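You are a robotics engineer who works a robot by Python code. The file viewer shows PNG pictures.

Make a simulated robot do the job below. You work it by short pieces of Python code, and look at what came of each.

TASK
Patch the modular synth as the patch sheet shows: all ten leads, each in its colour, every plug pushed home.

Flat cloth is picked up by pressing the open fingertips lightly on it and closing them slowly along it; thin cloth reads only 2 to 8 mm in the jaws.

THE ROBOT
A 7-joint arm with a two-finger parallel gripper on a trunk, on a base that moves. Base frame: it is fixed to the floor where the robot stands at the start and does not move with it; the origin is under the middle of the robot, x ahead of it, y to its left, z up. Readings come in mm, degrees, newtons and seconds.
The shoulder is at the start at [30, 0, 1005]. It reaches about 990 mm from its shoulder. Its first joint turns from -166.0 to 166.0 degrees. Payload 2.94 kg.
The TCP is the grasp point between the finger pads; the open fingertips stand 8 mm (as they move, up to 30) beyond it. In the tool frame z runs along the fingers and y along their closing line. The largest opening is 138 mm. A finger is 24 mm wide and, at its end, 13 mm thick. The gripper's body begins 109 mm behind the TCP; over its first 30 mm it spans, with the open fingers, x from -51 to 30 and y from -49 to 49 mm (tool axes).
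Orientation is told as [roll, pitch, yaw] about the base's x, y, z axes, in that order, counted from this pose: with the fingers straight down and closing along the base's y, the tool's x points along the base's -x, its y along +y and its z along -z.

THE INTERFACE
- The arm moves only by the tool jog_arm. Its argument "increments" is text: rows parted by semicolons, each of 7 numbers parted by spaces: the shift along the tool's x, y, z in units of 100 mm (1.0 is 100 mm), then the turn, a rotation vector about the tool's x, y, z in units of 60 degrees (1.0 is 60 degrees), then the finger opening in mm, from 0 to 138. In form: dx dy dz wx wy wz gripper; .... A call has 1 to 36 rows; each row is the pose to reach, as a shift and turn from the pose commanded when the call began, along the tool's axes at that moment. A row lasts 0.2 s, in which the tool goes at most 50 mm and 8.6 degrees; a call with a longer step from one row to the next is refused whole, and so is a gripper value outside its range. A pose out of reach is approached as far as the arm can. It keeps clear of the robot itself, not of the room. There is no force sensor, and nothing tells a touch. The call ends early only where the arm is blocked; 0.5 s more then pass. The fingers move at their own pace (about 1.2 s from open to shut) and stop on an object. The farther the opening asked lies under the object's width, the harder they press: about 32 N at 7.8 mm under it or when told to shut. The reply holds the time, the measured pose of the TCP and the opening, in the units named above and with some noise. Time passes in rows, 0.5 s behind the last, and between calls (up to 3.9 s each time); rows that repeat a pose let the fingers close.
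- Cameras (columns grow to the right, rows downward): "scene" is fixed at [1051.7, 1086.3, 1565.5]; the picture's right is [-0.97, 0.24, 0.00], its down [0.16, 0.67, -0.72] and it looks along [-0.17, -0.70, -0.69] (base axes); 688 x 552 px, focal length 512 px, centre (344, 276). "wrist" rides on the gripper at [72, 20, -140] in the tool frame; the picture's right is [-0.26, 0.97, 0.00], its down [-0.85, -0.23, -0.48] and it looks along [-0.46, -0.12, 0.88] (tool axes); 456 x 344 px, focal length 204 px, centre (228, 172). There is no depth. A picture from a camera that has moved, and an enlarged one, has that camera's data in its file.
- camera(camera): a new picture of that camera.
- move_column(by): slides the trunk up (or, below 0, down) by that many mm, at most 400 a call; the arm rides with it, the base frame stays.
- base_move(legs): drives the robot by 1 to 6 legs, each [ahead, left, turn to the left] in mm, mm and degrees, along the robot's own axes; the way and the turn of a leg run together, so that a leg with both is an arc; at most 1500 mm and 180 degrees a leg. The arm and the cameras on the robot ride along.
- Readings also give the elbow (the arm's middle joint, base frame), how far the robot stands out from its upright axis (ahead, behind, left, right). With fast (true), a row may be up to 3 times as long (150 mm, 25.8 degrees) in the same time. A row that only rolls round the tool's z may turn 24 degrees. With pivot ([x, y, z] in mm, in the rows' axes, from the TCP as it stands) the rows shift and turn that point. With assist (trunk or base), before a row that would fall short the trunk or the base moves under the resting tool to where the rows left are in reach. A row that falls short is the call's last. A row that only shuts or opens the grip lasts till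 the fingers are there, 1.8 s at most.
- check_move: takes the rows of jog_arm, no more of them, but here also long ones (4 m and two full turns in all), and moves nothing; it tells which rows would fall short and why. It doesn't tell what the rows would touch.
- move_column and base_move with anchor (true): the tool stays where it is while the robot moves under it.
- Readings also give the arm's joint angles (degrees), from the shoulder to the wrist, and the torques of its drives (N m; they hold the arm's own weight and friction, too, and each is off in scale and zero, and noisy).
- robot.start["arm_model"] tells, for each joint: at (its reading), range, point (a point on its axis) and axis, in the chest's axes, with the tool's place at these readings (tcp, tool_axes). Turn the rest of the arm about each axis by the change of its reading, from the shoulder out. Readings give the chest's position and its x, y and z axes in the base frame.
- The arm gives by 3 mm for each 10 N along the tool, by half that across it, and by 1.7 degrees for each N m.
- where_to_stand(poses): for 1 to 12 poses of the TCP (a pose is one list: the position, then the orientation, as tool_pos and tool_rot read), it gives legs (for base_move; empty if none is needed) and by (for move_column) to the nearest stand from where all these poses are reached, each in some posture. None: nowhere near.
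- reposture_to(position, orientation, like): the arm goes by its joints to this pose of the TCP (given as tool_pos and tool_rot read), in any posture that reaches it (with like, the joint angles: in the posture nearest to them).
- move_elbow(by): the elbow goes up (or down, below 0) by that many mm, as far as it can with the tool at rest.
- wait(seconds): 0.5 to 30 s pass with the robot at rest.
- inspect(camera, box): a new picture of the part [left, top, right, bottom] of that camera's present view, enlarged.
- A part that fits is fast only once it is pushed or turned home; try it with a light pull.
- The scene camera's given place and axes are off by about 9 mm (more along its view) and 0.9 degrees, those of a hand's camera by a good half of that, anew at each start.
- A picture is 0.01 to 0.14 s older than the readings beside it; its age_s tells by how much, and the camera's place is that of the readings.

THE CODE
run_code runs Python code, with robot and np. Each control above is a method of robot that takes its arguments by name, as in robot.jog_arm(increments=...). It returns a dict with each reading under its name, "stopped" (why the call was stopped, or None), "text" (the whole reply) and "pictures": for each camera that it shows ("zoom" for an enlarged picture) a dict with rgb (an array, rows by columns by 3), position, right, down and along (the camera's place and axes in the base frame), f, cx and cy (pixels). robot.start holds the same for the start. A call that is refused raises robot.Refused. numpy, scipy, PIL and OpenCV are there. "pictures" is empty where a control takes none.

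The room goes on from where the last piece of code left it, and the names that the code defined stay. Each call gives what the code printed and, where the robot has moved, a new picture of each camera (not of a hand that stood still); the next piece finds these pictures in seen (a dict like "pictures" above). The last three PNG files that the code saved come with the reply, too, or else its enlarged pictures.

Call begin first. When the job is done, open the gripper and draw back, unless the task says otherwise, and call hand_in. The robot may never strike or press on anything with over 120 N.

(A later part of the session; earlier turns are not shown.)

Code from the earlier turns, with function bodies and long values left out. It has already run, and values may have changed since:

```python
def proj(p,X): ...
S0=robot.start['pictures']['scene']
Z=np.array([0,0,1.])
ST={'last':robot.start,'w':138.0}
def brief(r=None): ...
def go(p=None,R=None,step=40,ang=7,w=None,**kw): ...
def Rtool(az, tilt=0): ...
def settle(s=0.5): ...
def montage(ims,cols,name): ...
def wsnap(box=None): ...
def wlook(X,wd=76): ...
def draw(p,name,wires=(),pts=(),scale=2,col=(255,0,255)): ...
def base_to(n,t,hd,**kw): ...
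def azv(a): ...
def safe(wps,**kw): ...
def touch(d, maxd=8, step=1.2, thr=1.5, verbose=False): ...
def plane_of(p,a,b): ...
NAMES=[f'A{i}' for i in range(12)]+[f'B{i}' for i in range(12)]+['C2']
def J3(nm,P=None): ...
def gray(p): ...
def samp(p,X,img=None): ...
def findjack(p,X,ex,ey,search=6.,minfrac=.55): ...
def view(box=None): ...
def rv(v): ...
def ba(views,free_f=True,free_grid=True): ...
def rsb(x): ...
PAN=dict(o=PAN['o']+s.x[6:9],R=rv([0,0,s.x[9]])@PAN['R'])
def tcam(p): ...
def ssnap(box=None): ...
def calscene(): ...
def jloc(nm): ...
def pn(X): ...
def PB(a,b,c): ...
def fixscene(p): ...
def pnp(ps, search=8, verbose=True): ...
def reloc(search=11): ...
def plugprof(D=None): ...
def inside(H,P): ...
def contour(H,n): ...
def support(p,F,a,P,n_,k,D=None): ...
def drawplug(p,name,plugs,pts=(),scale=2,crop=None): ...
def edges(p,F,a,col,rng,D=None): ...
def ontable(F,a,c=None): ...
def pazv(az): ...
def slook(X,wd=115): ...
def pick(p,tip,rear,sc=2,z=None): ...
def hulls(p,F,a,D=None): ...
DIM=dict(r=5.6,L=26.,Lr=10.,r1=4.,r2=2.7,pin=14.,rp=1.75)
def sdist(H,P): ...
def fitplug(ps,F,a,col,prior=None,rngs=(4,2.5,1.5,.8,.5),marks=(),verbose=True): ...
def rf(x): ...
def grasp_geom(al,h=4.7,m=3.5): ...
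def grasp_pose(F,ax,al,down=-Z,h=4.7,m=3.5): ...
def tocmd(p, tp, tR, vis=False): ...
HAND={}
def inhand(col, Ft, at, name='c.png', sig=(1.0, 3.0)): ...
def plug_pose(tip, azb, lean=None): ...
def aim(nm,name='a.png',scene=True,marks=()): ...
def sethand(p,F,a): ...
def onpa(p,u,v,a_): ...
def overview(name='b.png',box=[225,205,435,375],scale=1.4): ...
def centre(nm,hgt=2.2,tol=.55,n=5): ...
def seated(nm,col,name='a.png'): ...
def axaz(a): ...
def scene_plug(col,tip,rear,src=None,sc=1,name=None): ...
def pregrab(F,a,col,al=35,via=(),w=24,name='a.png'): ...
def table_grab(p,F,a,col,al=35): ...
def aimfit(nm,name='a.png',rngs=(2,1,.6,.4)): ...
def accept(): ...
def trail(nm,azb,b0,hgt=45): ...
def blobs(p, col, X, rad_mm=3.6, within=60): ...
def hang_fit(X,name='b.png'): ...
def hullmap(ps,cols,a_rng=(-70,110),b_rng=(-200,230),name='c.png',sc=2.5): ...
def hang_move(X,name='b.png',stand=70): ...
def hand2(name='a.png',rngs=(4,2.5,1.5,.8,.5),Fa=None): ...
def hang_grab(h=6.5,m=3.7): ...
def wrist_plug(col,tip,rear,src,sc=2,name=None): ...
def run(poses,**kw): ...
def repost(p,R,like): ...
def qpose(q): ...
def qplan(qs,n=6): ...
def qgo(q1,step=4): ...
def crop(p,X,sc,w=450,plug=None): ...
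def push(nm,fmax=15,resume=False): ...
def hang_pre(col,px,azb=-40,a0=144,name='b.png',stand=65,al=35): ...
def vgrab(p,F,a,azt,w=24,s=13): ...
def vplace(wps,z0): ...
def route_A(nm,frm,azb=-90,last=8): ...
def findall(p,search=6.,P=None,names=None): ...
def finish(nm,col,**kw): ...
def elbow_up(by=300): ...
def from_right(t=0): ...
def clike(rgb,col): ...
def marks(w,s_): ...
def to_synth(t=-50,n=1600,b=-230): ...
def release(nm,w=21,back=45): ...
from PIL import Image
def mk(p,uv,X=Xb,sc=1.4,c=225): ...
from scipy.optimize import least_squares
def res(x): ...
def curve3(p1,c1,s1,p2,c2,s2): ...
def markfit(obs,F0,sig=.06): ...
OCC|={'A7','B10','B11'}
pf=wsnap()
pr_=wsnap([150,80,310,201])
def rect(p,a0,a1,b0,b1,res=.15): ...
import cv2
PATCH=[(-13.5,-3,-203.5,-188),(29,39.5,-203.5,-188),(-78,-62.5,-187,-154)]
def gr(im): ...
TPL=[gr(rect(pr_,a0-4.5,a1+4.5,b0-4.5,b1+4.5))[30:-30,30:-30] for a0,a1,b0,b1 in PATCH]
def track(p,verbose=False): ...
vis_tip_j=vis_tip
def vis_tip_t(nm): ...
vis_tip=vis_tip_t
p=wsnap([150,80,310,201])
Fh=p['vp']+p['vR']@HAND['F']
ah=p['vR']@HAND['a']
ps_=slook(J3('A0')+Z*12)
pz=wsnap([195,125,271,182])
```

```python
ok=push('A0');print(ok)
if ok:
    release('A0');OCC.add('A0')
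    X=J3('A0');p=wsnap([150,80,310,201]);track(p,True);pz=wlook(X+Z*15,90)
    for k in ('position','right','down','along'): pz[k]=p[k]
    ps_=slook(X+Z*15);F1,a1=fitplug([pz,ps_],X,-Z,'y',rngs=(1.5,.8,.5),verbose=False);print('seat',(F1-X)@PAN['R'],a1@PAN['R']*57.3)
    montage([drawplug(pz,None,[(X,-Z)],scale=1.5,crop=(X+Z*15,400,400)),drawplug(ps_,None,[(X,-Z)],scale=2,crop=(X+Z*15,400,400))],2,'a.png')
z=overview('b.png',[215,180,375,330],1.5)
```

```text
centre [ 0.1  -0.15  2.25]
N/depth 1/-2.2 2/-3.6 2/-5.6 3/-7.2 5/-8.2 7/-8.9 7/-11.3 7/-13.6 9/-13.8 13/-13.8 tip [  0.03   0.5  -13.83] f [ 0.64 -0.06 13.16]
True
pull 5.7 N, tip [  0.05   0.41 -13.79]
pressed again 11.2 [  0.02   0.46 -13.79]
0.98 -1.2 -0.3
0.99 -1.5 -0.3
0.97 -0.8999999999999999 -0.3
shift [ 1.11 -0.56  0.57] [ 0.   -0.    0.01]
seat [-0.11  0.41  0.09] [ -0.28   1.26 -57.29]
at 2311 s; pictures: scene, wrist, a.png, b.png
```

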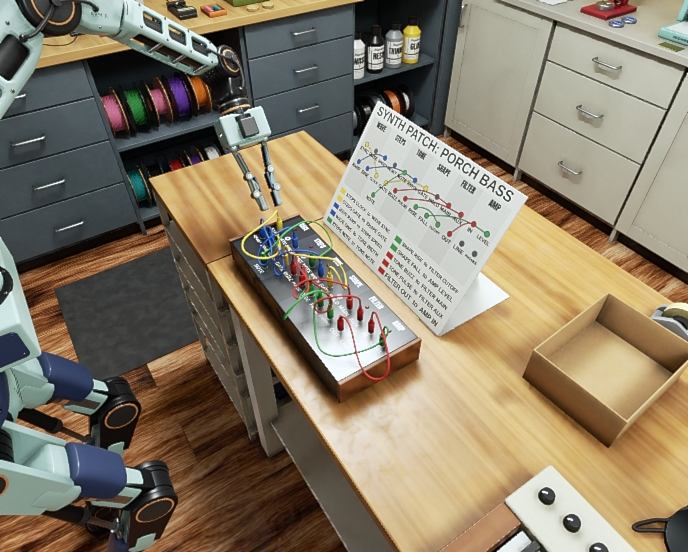

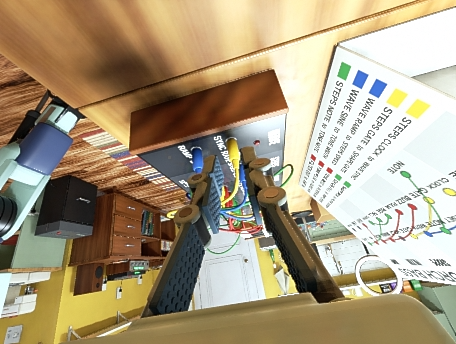

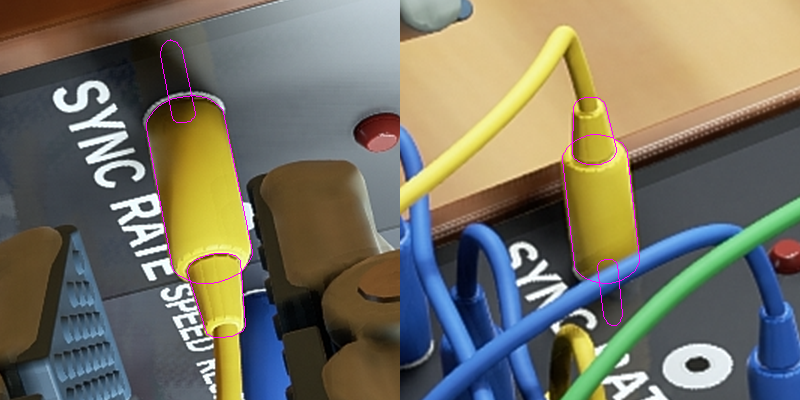

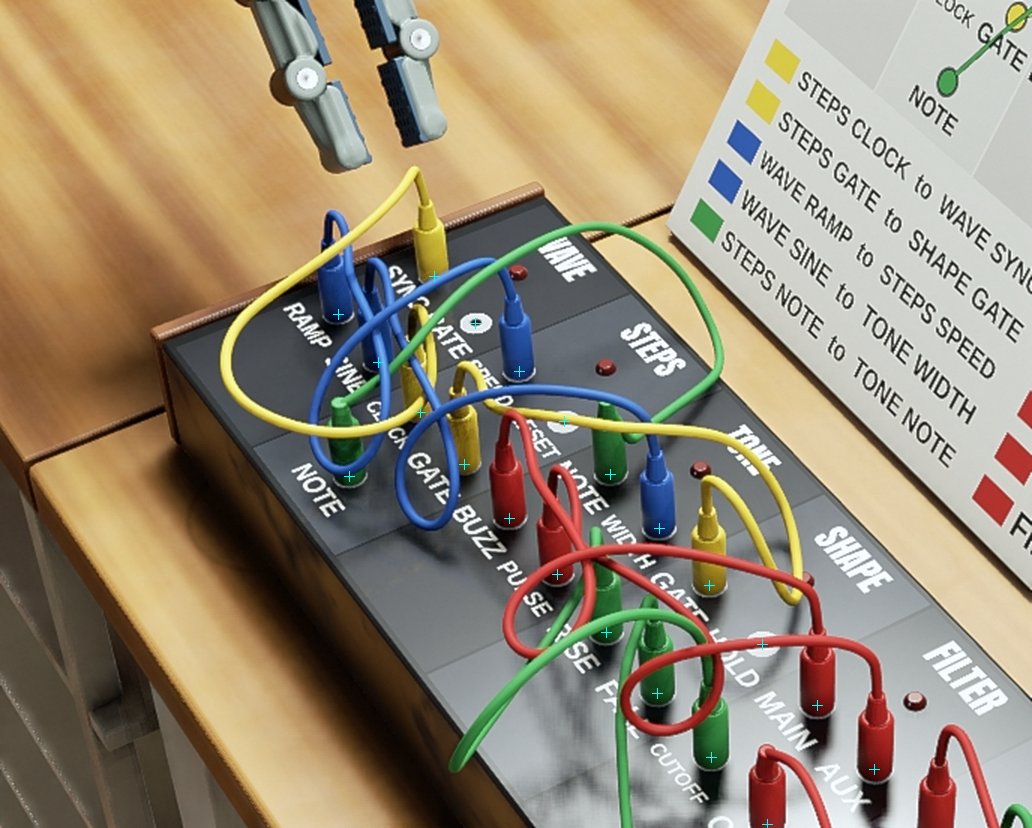

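```python
safe([(ST['p']-ST['R'][:,2]*60,None)],step=15,w=40);settle(2)
LEADS=[('g','B7','A11'),('r','B9','A10'),('g','B6','B8'),('r','B5','A9'),('r','B4','A8'),('y','B3','A6'),('y','B2','A0'),('b','B1','A5'),('g','C2','A4'),('b','B0','A2')]
COL={n:c for c,a_,b_ in LEADS for n in (a_,b_)}
order=['A0','A2','A4','A5','A6','A8','A9','A10','A11','C2','B0','B1','B2','B3','B4','B5','B6','B7','B8','B9']
from PIL import ImageDraw
ims=[]
for n in order:
    X=J3(n);p=slook(X+Z*15)
    im=Image.fromarray(drawplug(p,None,[(X,-Z)],scale=2.2,crop=(X+Z*14,280,330)));ImageDraw.Draw(im).text((5,5),n,fill=(0,255,255));ims.append(np.array(im))
montage(ims[:10],5,'a.png');montage(ims[10:],5,'b.png')
z=ssnap([315,95,535,340]);draw(z,'c.png',scale=2)
```

```text
at 2315 s; pictures: scene, wrist, a.png, b.png, c.png
```

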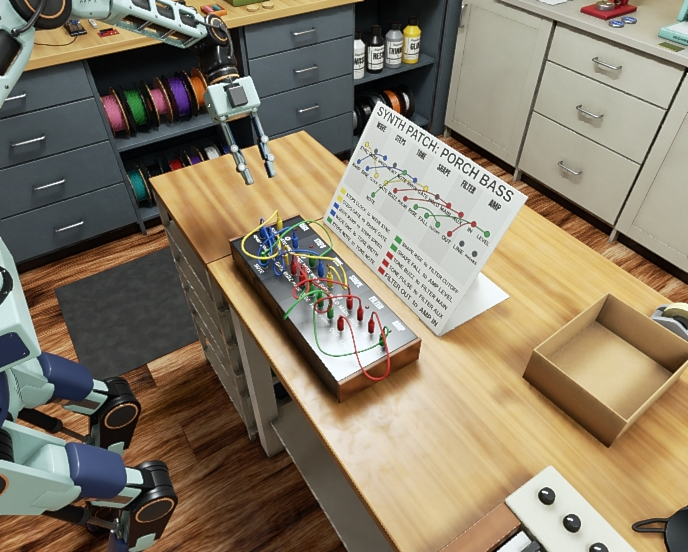

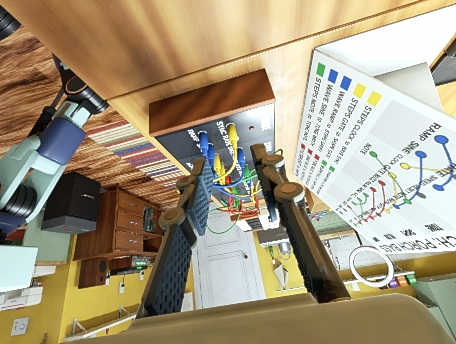

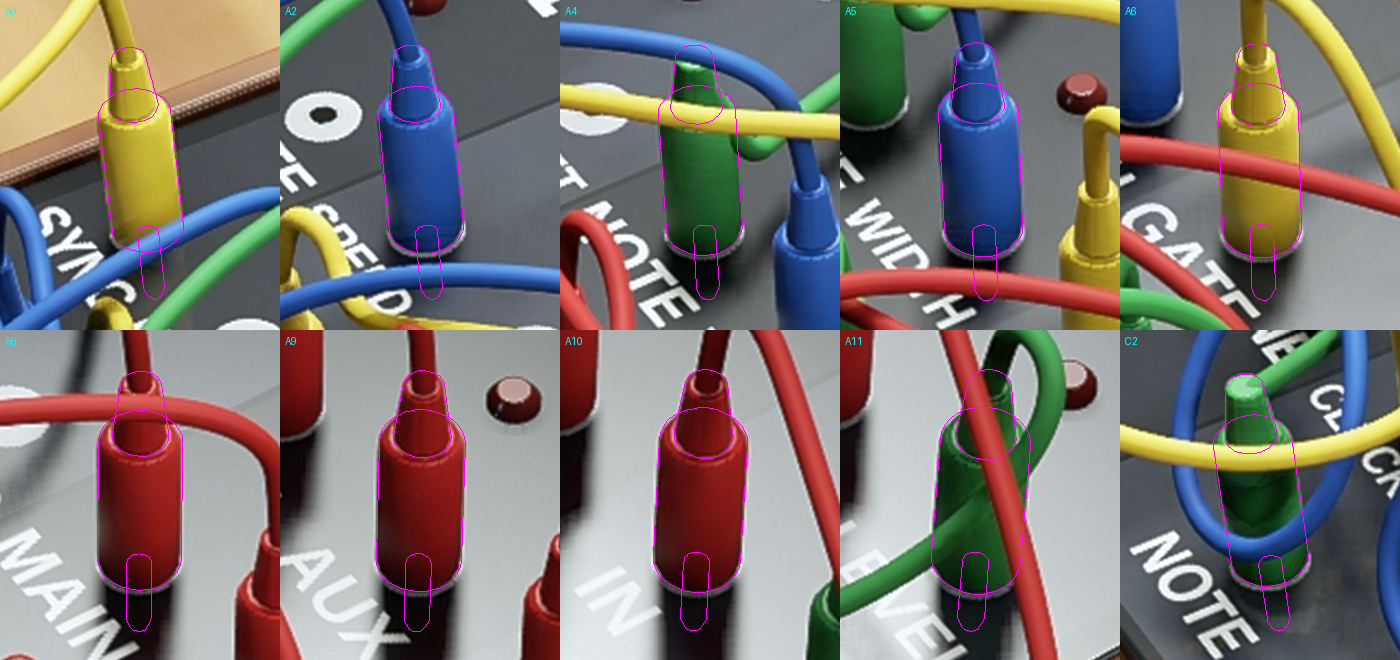

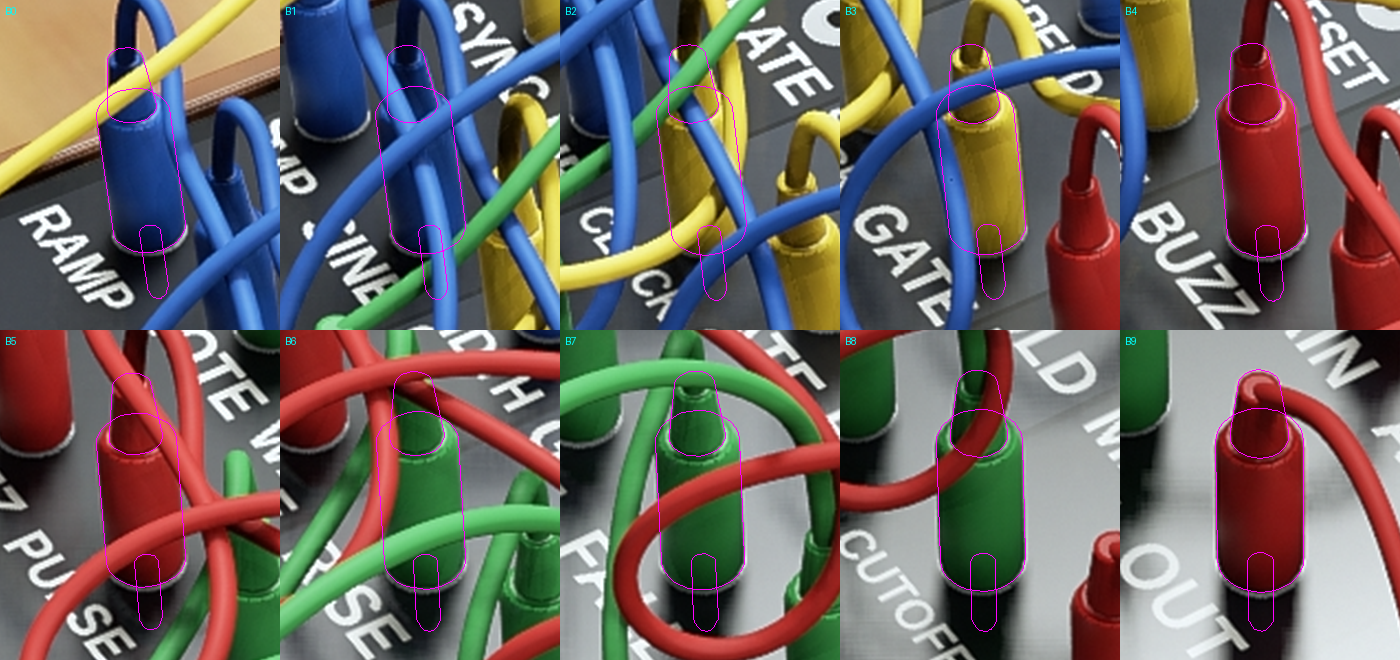

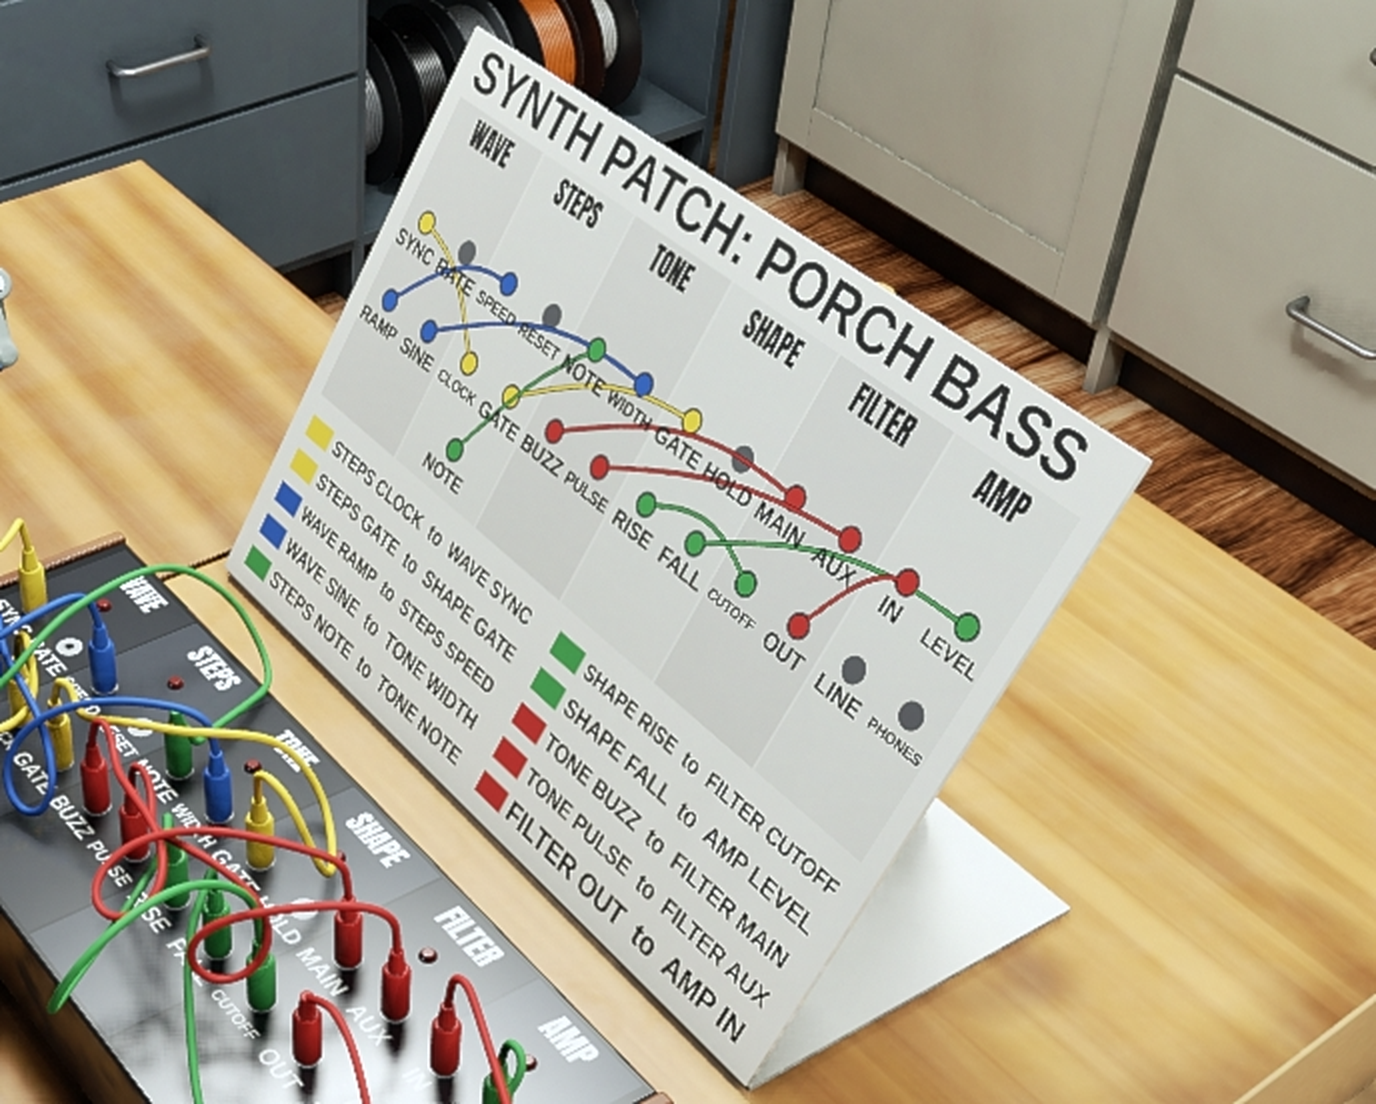

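```python
safe([(PB(60,-250,150),Rtool(100,35)),(PB(170,-220,130),Rtool(115,35))],step=20,ang=5,w=60)
base_to(1660,40,180,anchor=True)
safe([(PB(150,-200,70),Rtool(135,55))],step=15,ang=4,w=110);settle(1.5);brief()
pl=wsnap();draw(pl,'a.png',pts=[J3(n) for n in NAMES],scale=2)
u=proj(pl,PB(10,-110,15));print(u)
pz=wsnap([int(u[0]-60),int(u[1]-45),int(u[0]+60),int(u[1]+45)]);im=draw(pz,None,scale=3);Image.fromarray(im[::-1,::-1]).save('b.png')
```

```text
base [1662.1    40.73    0.  ] -179.6 None [530.0, 283.0, 393.0, 283.0] chest [1554.2, 592.3, 1151.1]
t 2325.9 ntz [1163.95 -131.38  928.9 ] rot [0.1, -54.9, 154.2] w 110.3 q [-63.8, 46.2, -21.1, 110.8, -59.5, 48.0, 143.8] stop None
[258.72 146.38]
at 2326 s; pictures: scene, wrist, a.png, b.png
```

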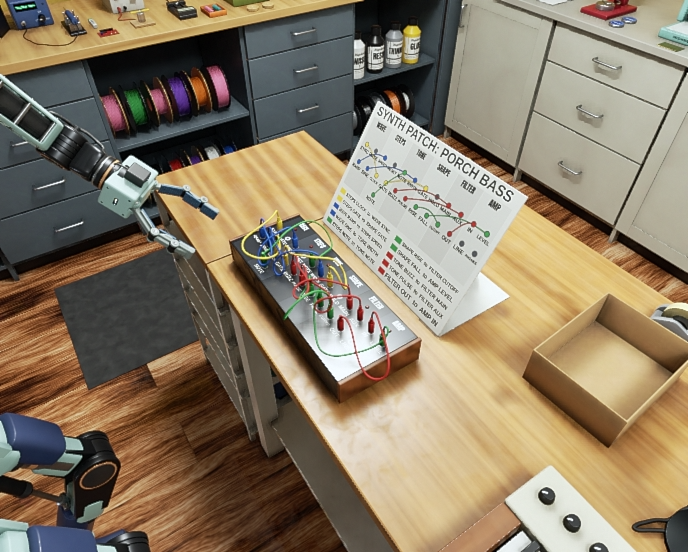

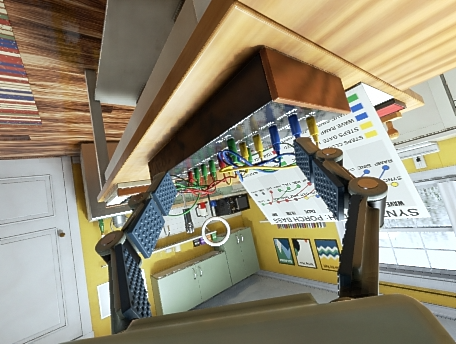

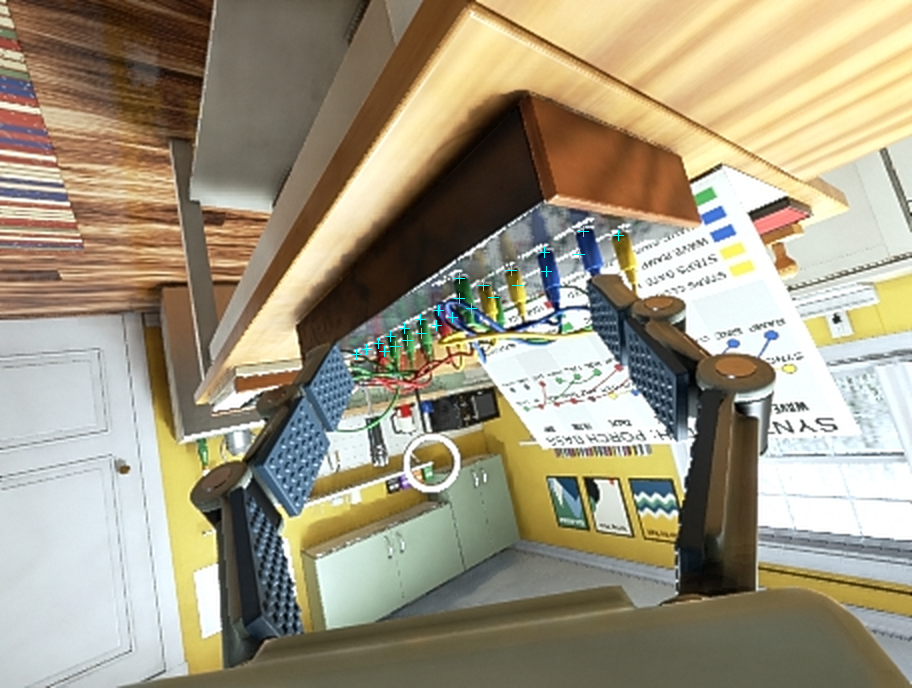

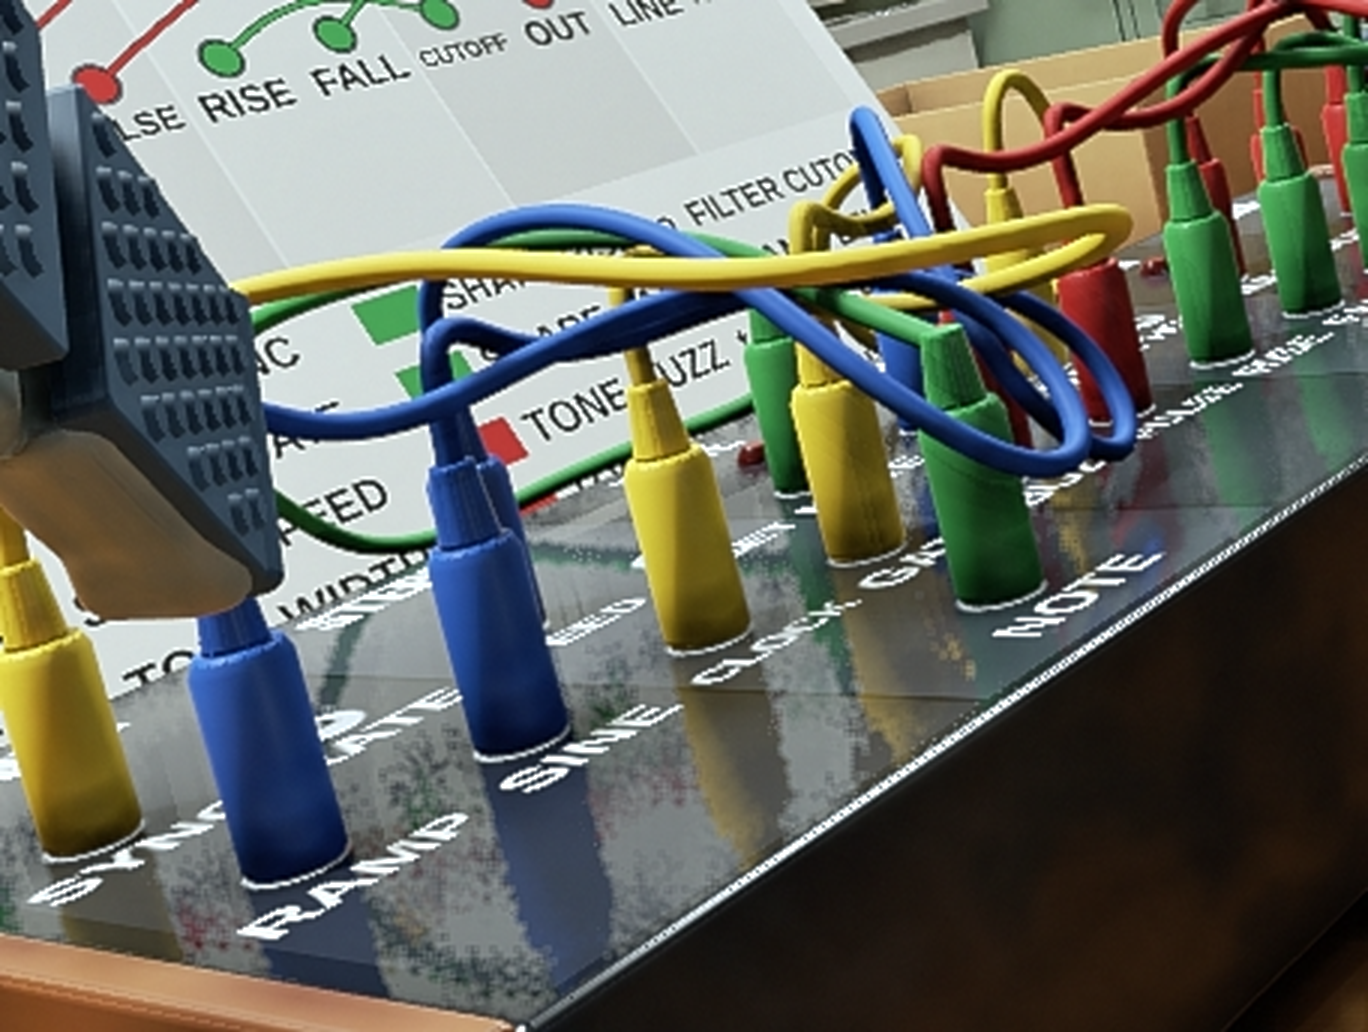

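```python
u=proj(pl,PB(10,70,15));pz=wsnap([int(u[0]-38),int(u[1]-29),int(u[0]+38),int(u[1]+28)]);im=draw(pz,None,scale=2.5);Image.fromarray(im[::-1,::-1]).save('a.png')
safe([(PB(190,-220,140),Rtool(125,40)),(PB(220,-200,260),Rtool(130,10))],step=20,ang=5,w=110);elbow_up();settle(3);brief()
s_=robot.camera(camera='scene')['pictures']['scene']['rgb']
Image.fromarray(((s_.astype(int)+S0['rgb'].astype(int))//2).astype(np.uint8)).resize((1376,1104),Image.LANCZOS).save('b.png')
z=ssnap([215,195,435,405]);draw(z,'c.png',scale=1.8)
```

```text
elbow [1557.67   -9.86 1500.  ] [-37.3, 9.4, -8.7, 105.2, -9.3, 63.8, 83.1]
t 2333.1 ntz [1233.38 -132.61 1118.7 ] rot [0.3, -10.1, 149.3] w 110.3 q [-37.3, 9.4, -8.7, 105.2, -9.3, 63.8, 83.1] stop None
at 2333 s; pictures: scene, wrist, a.png, b.png, c.png
```

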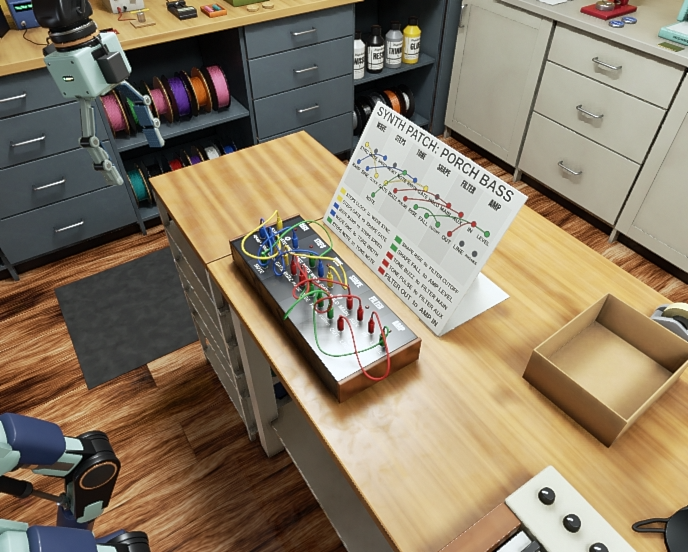

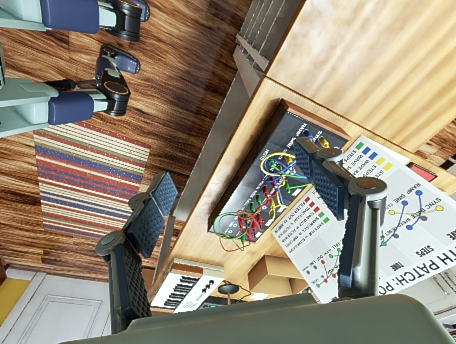

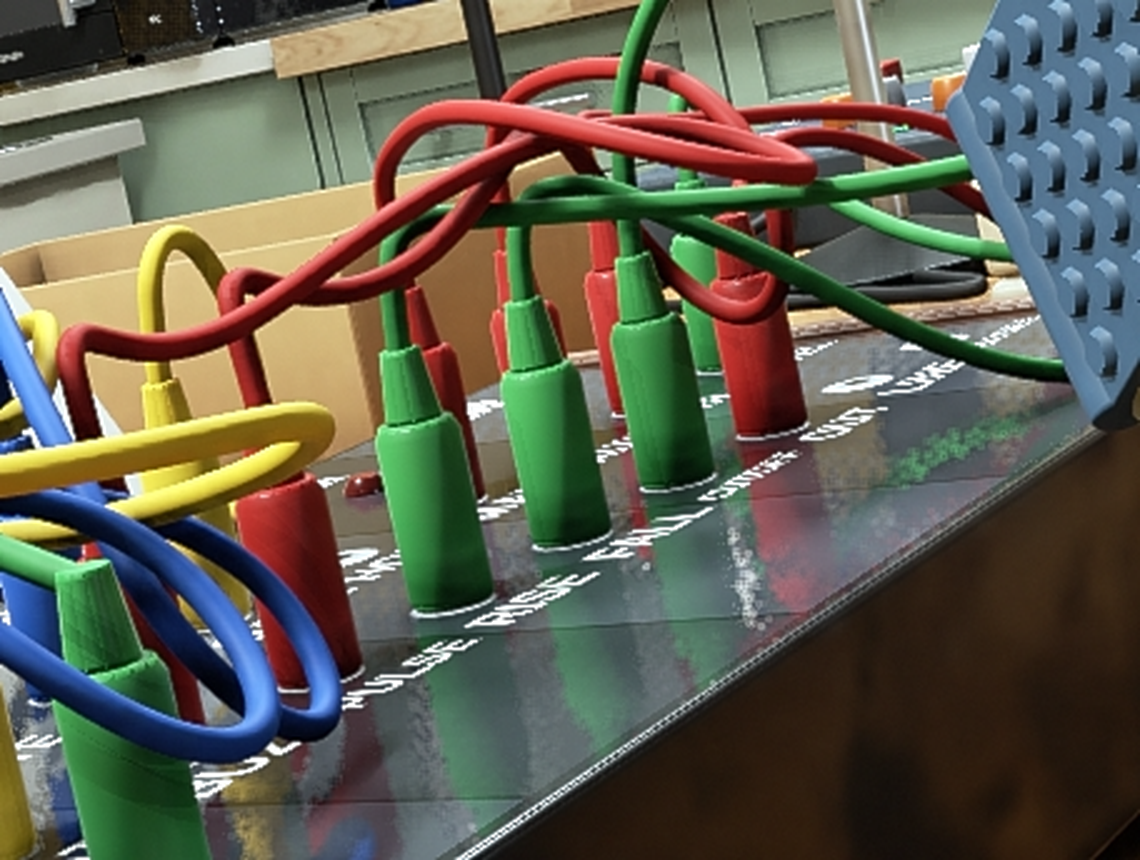

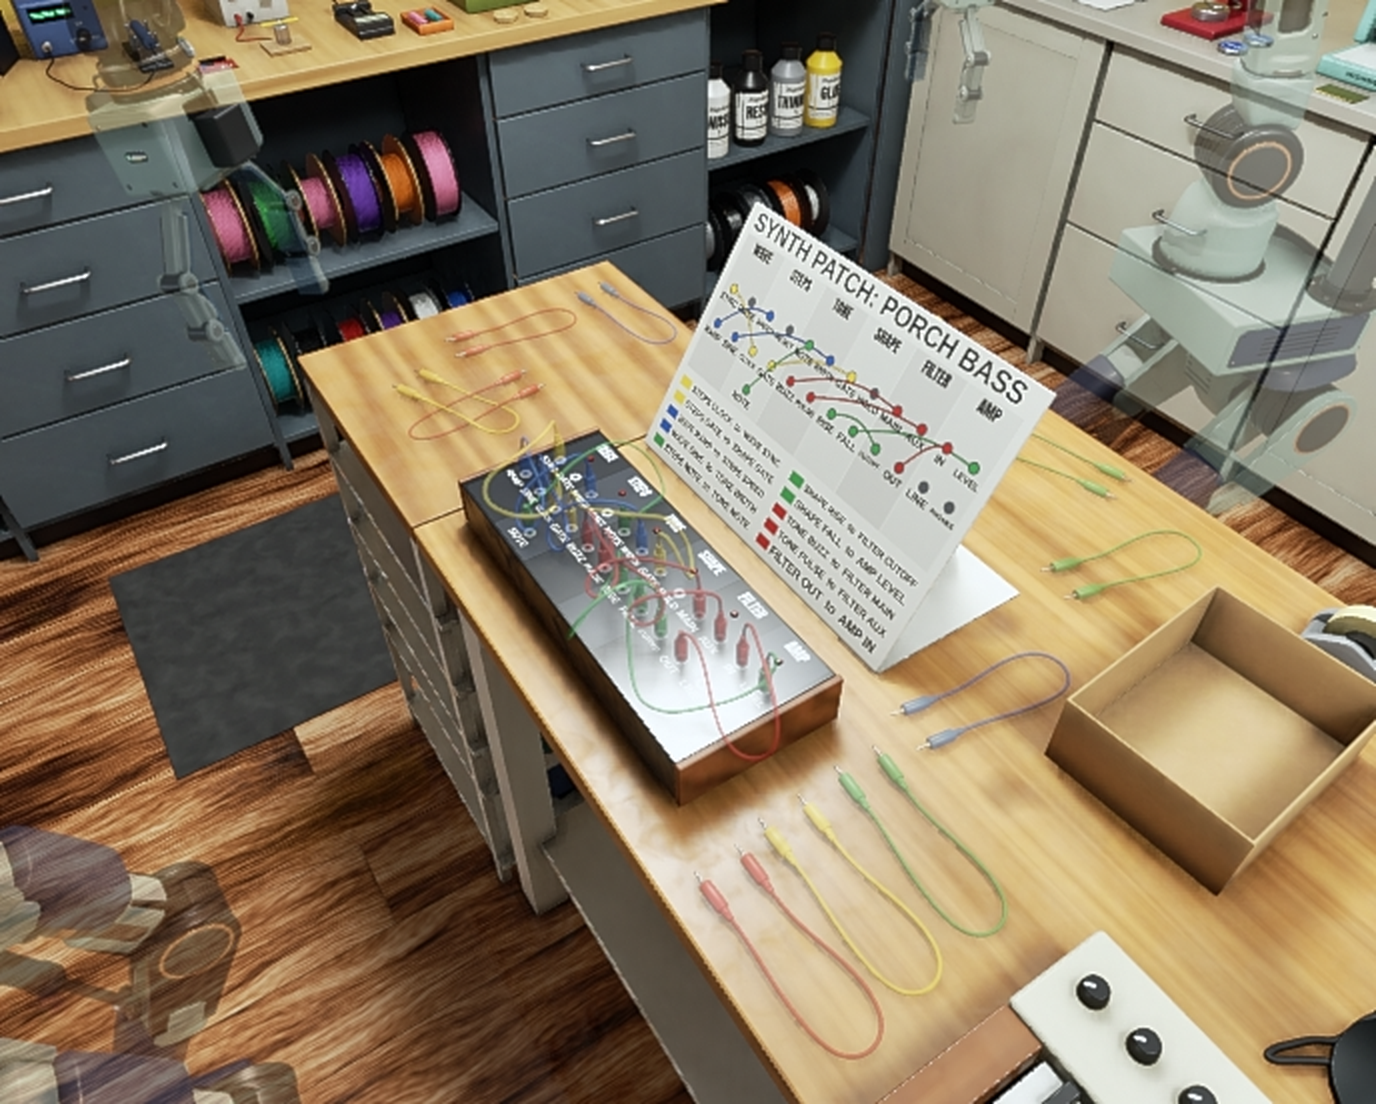

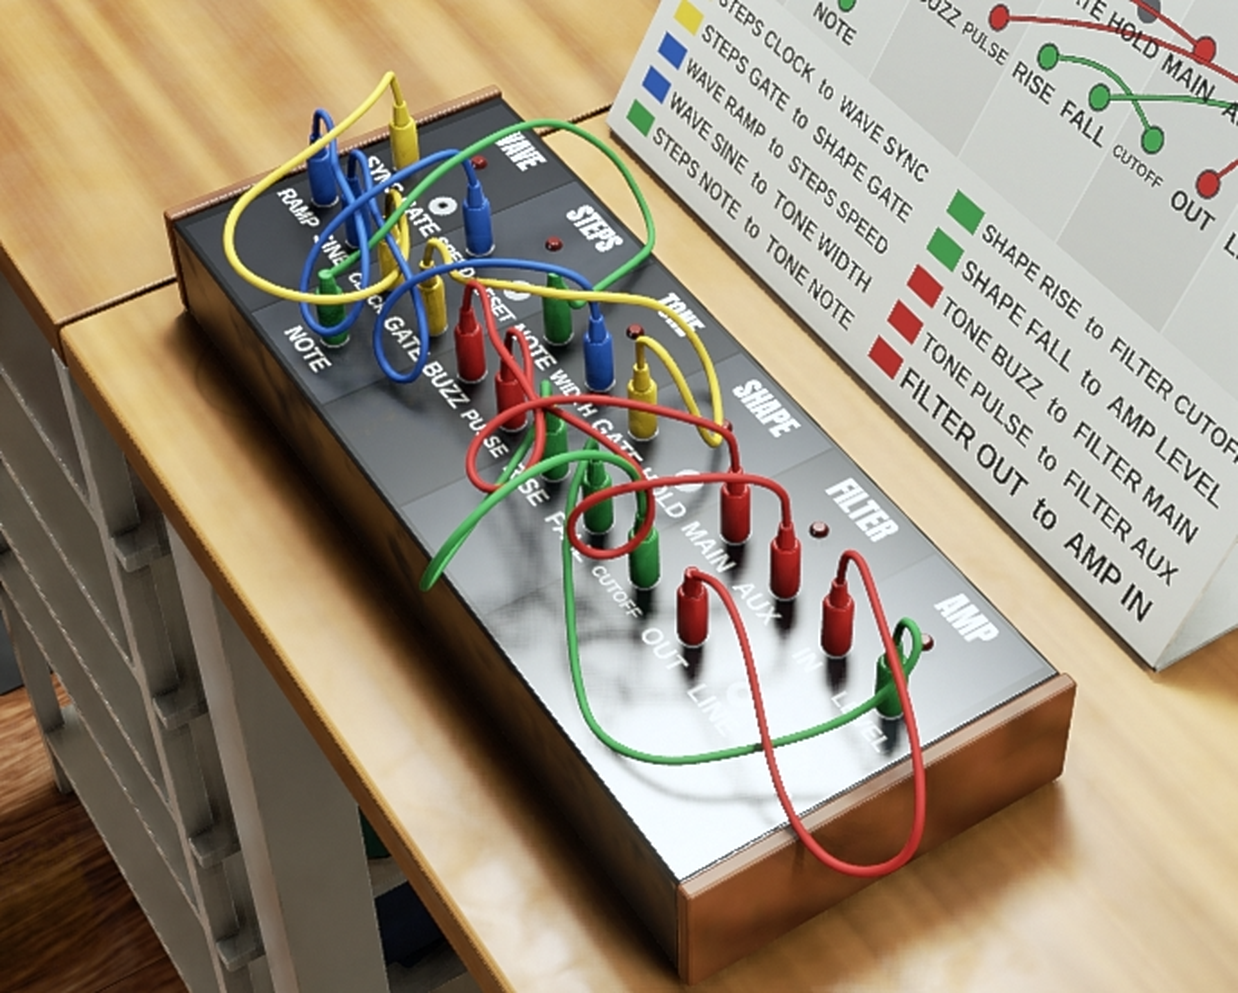

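Request:
hand_in()

```text
Handed in.
```

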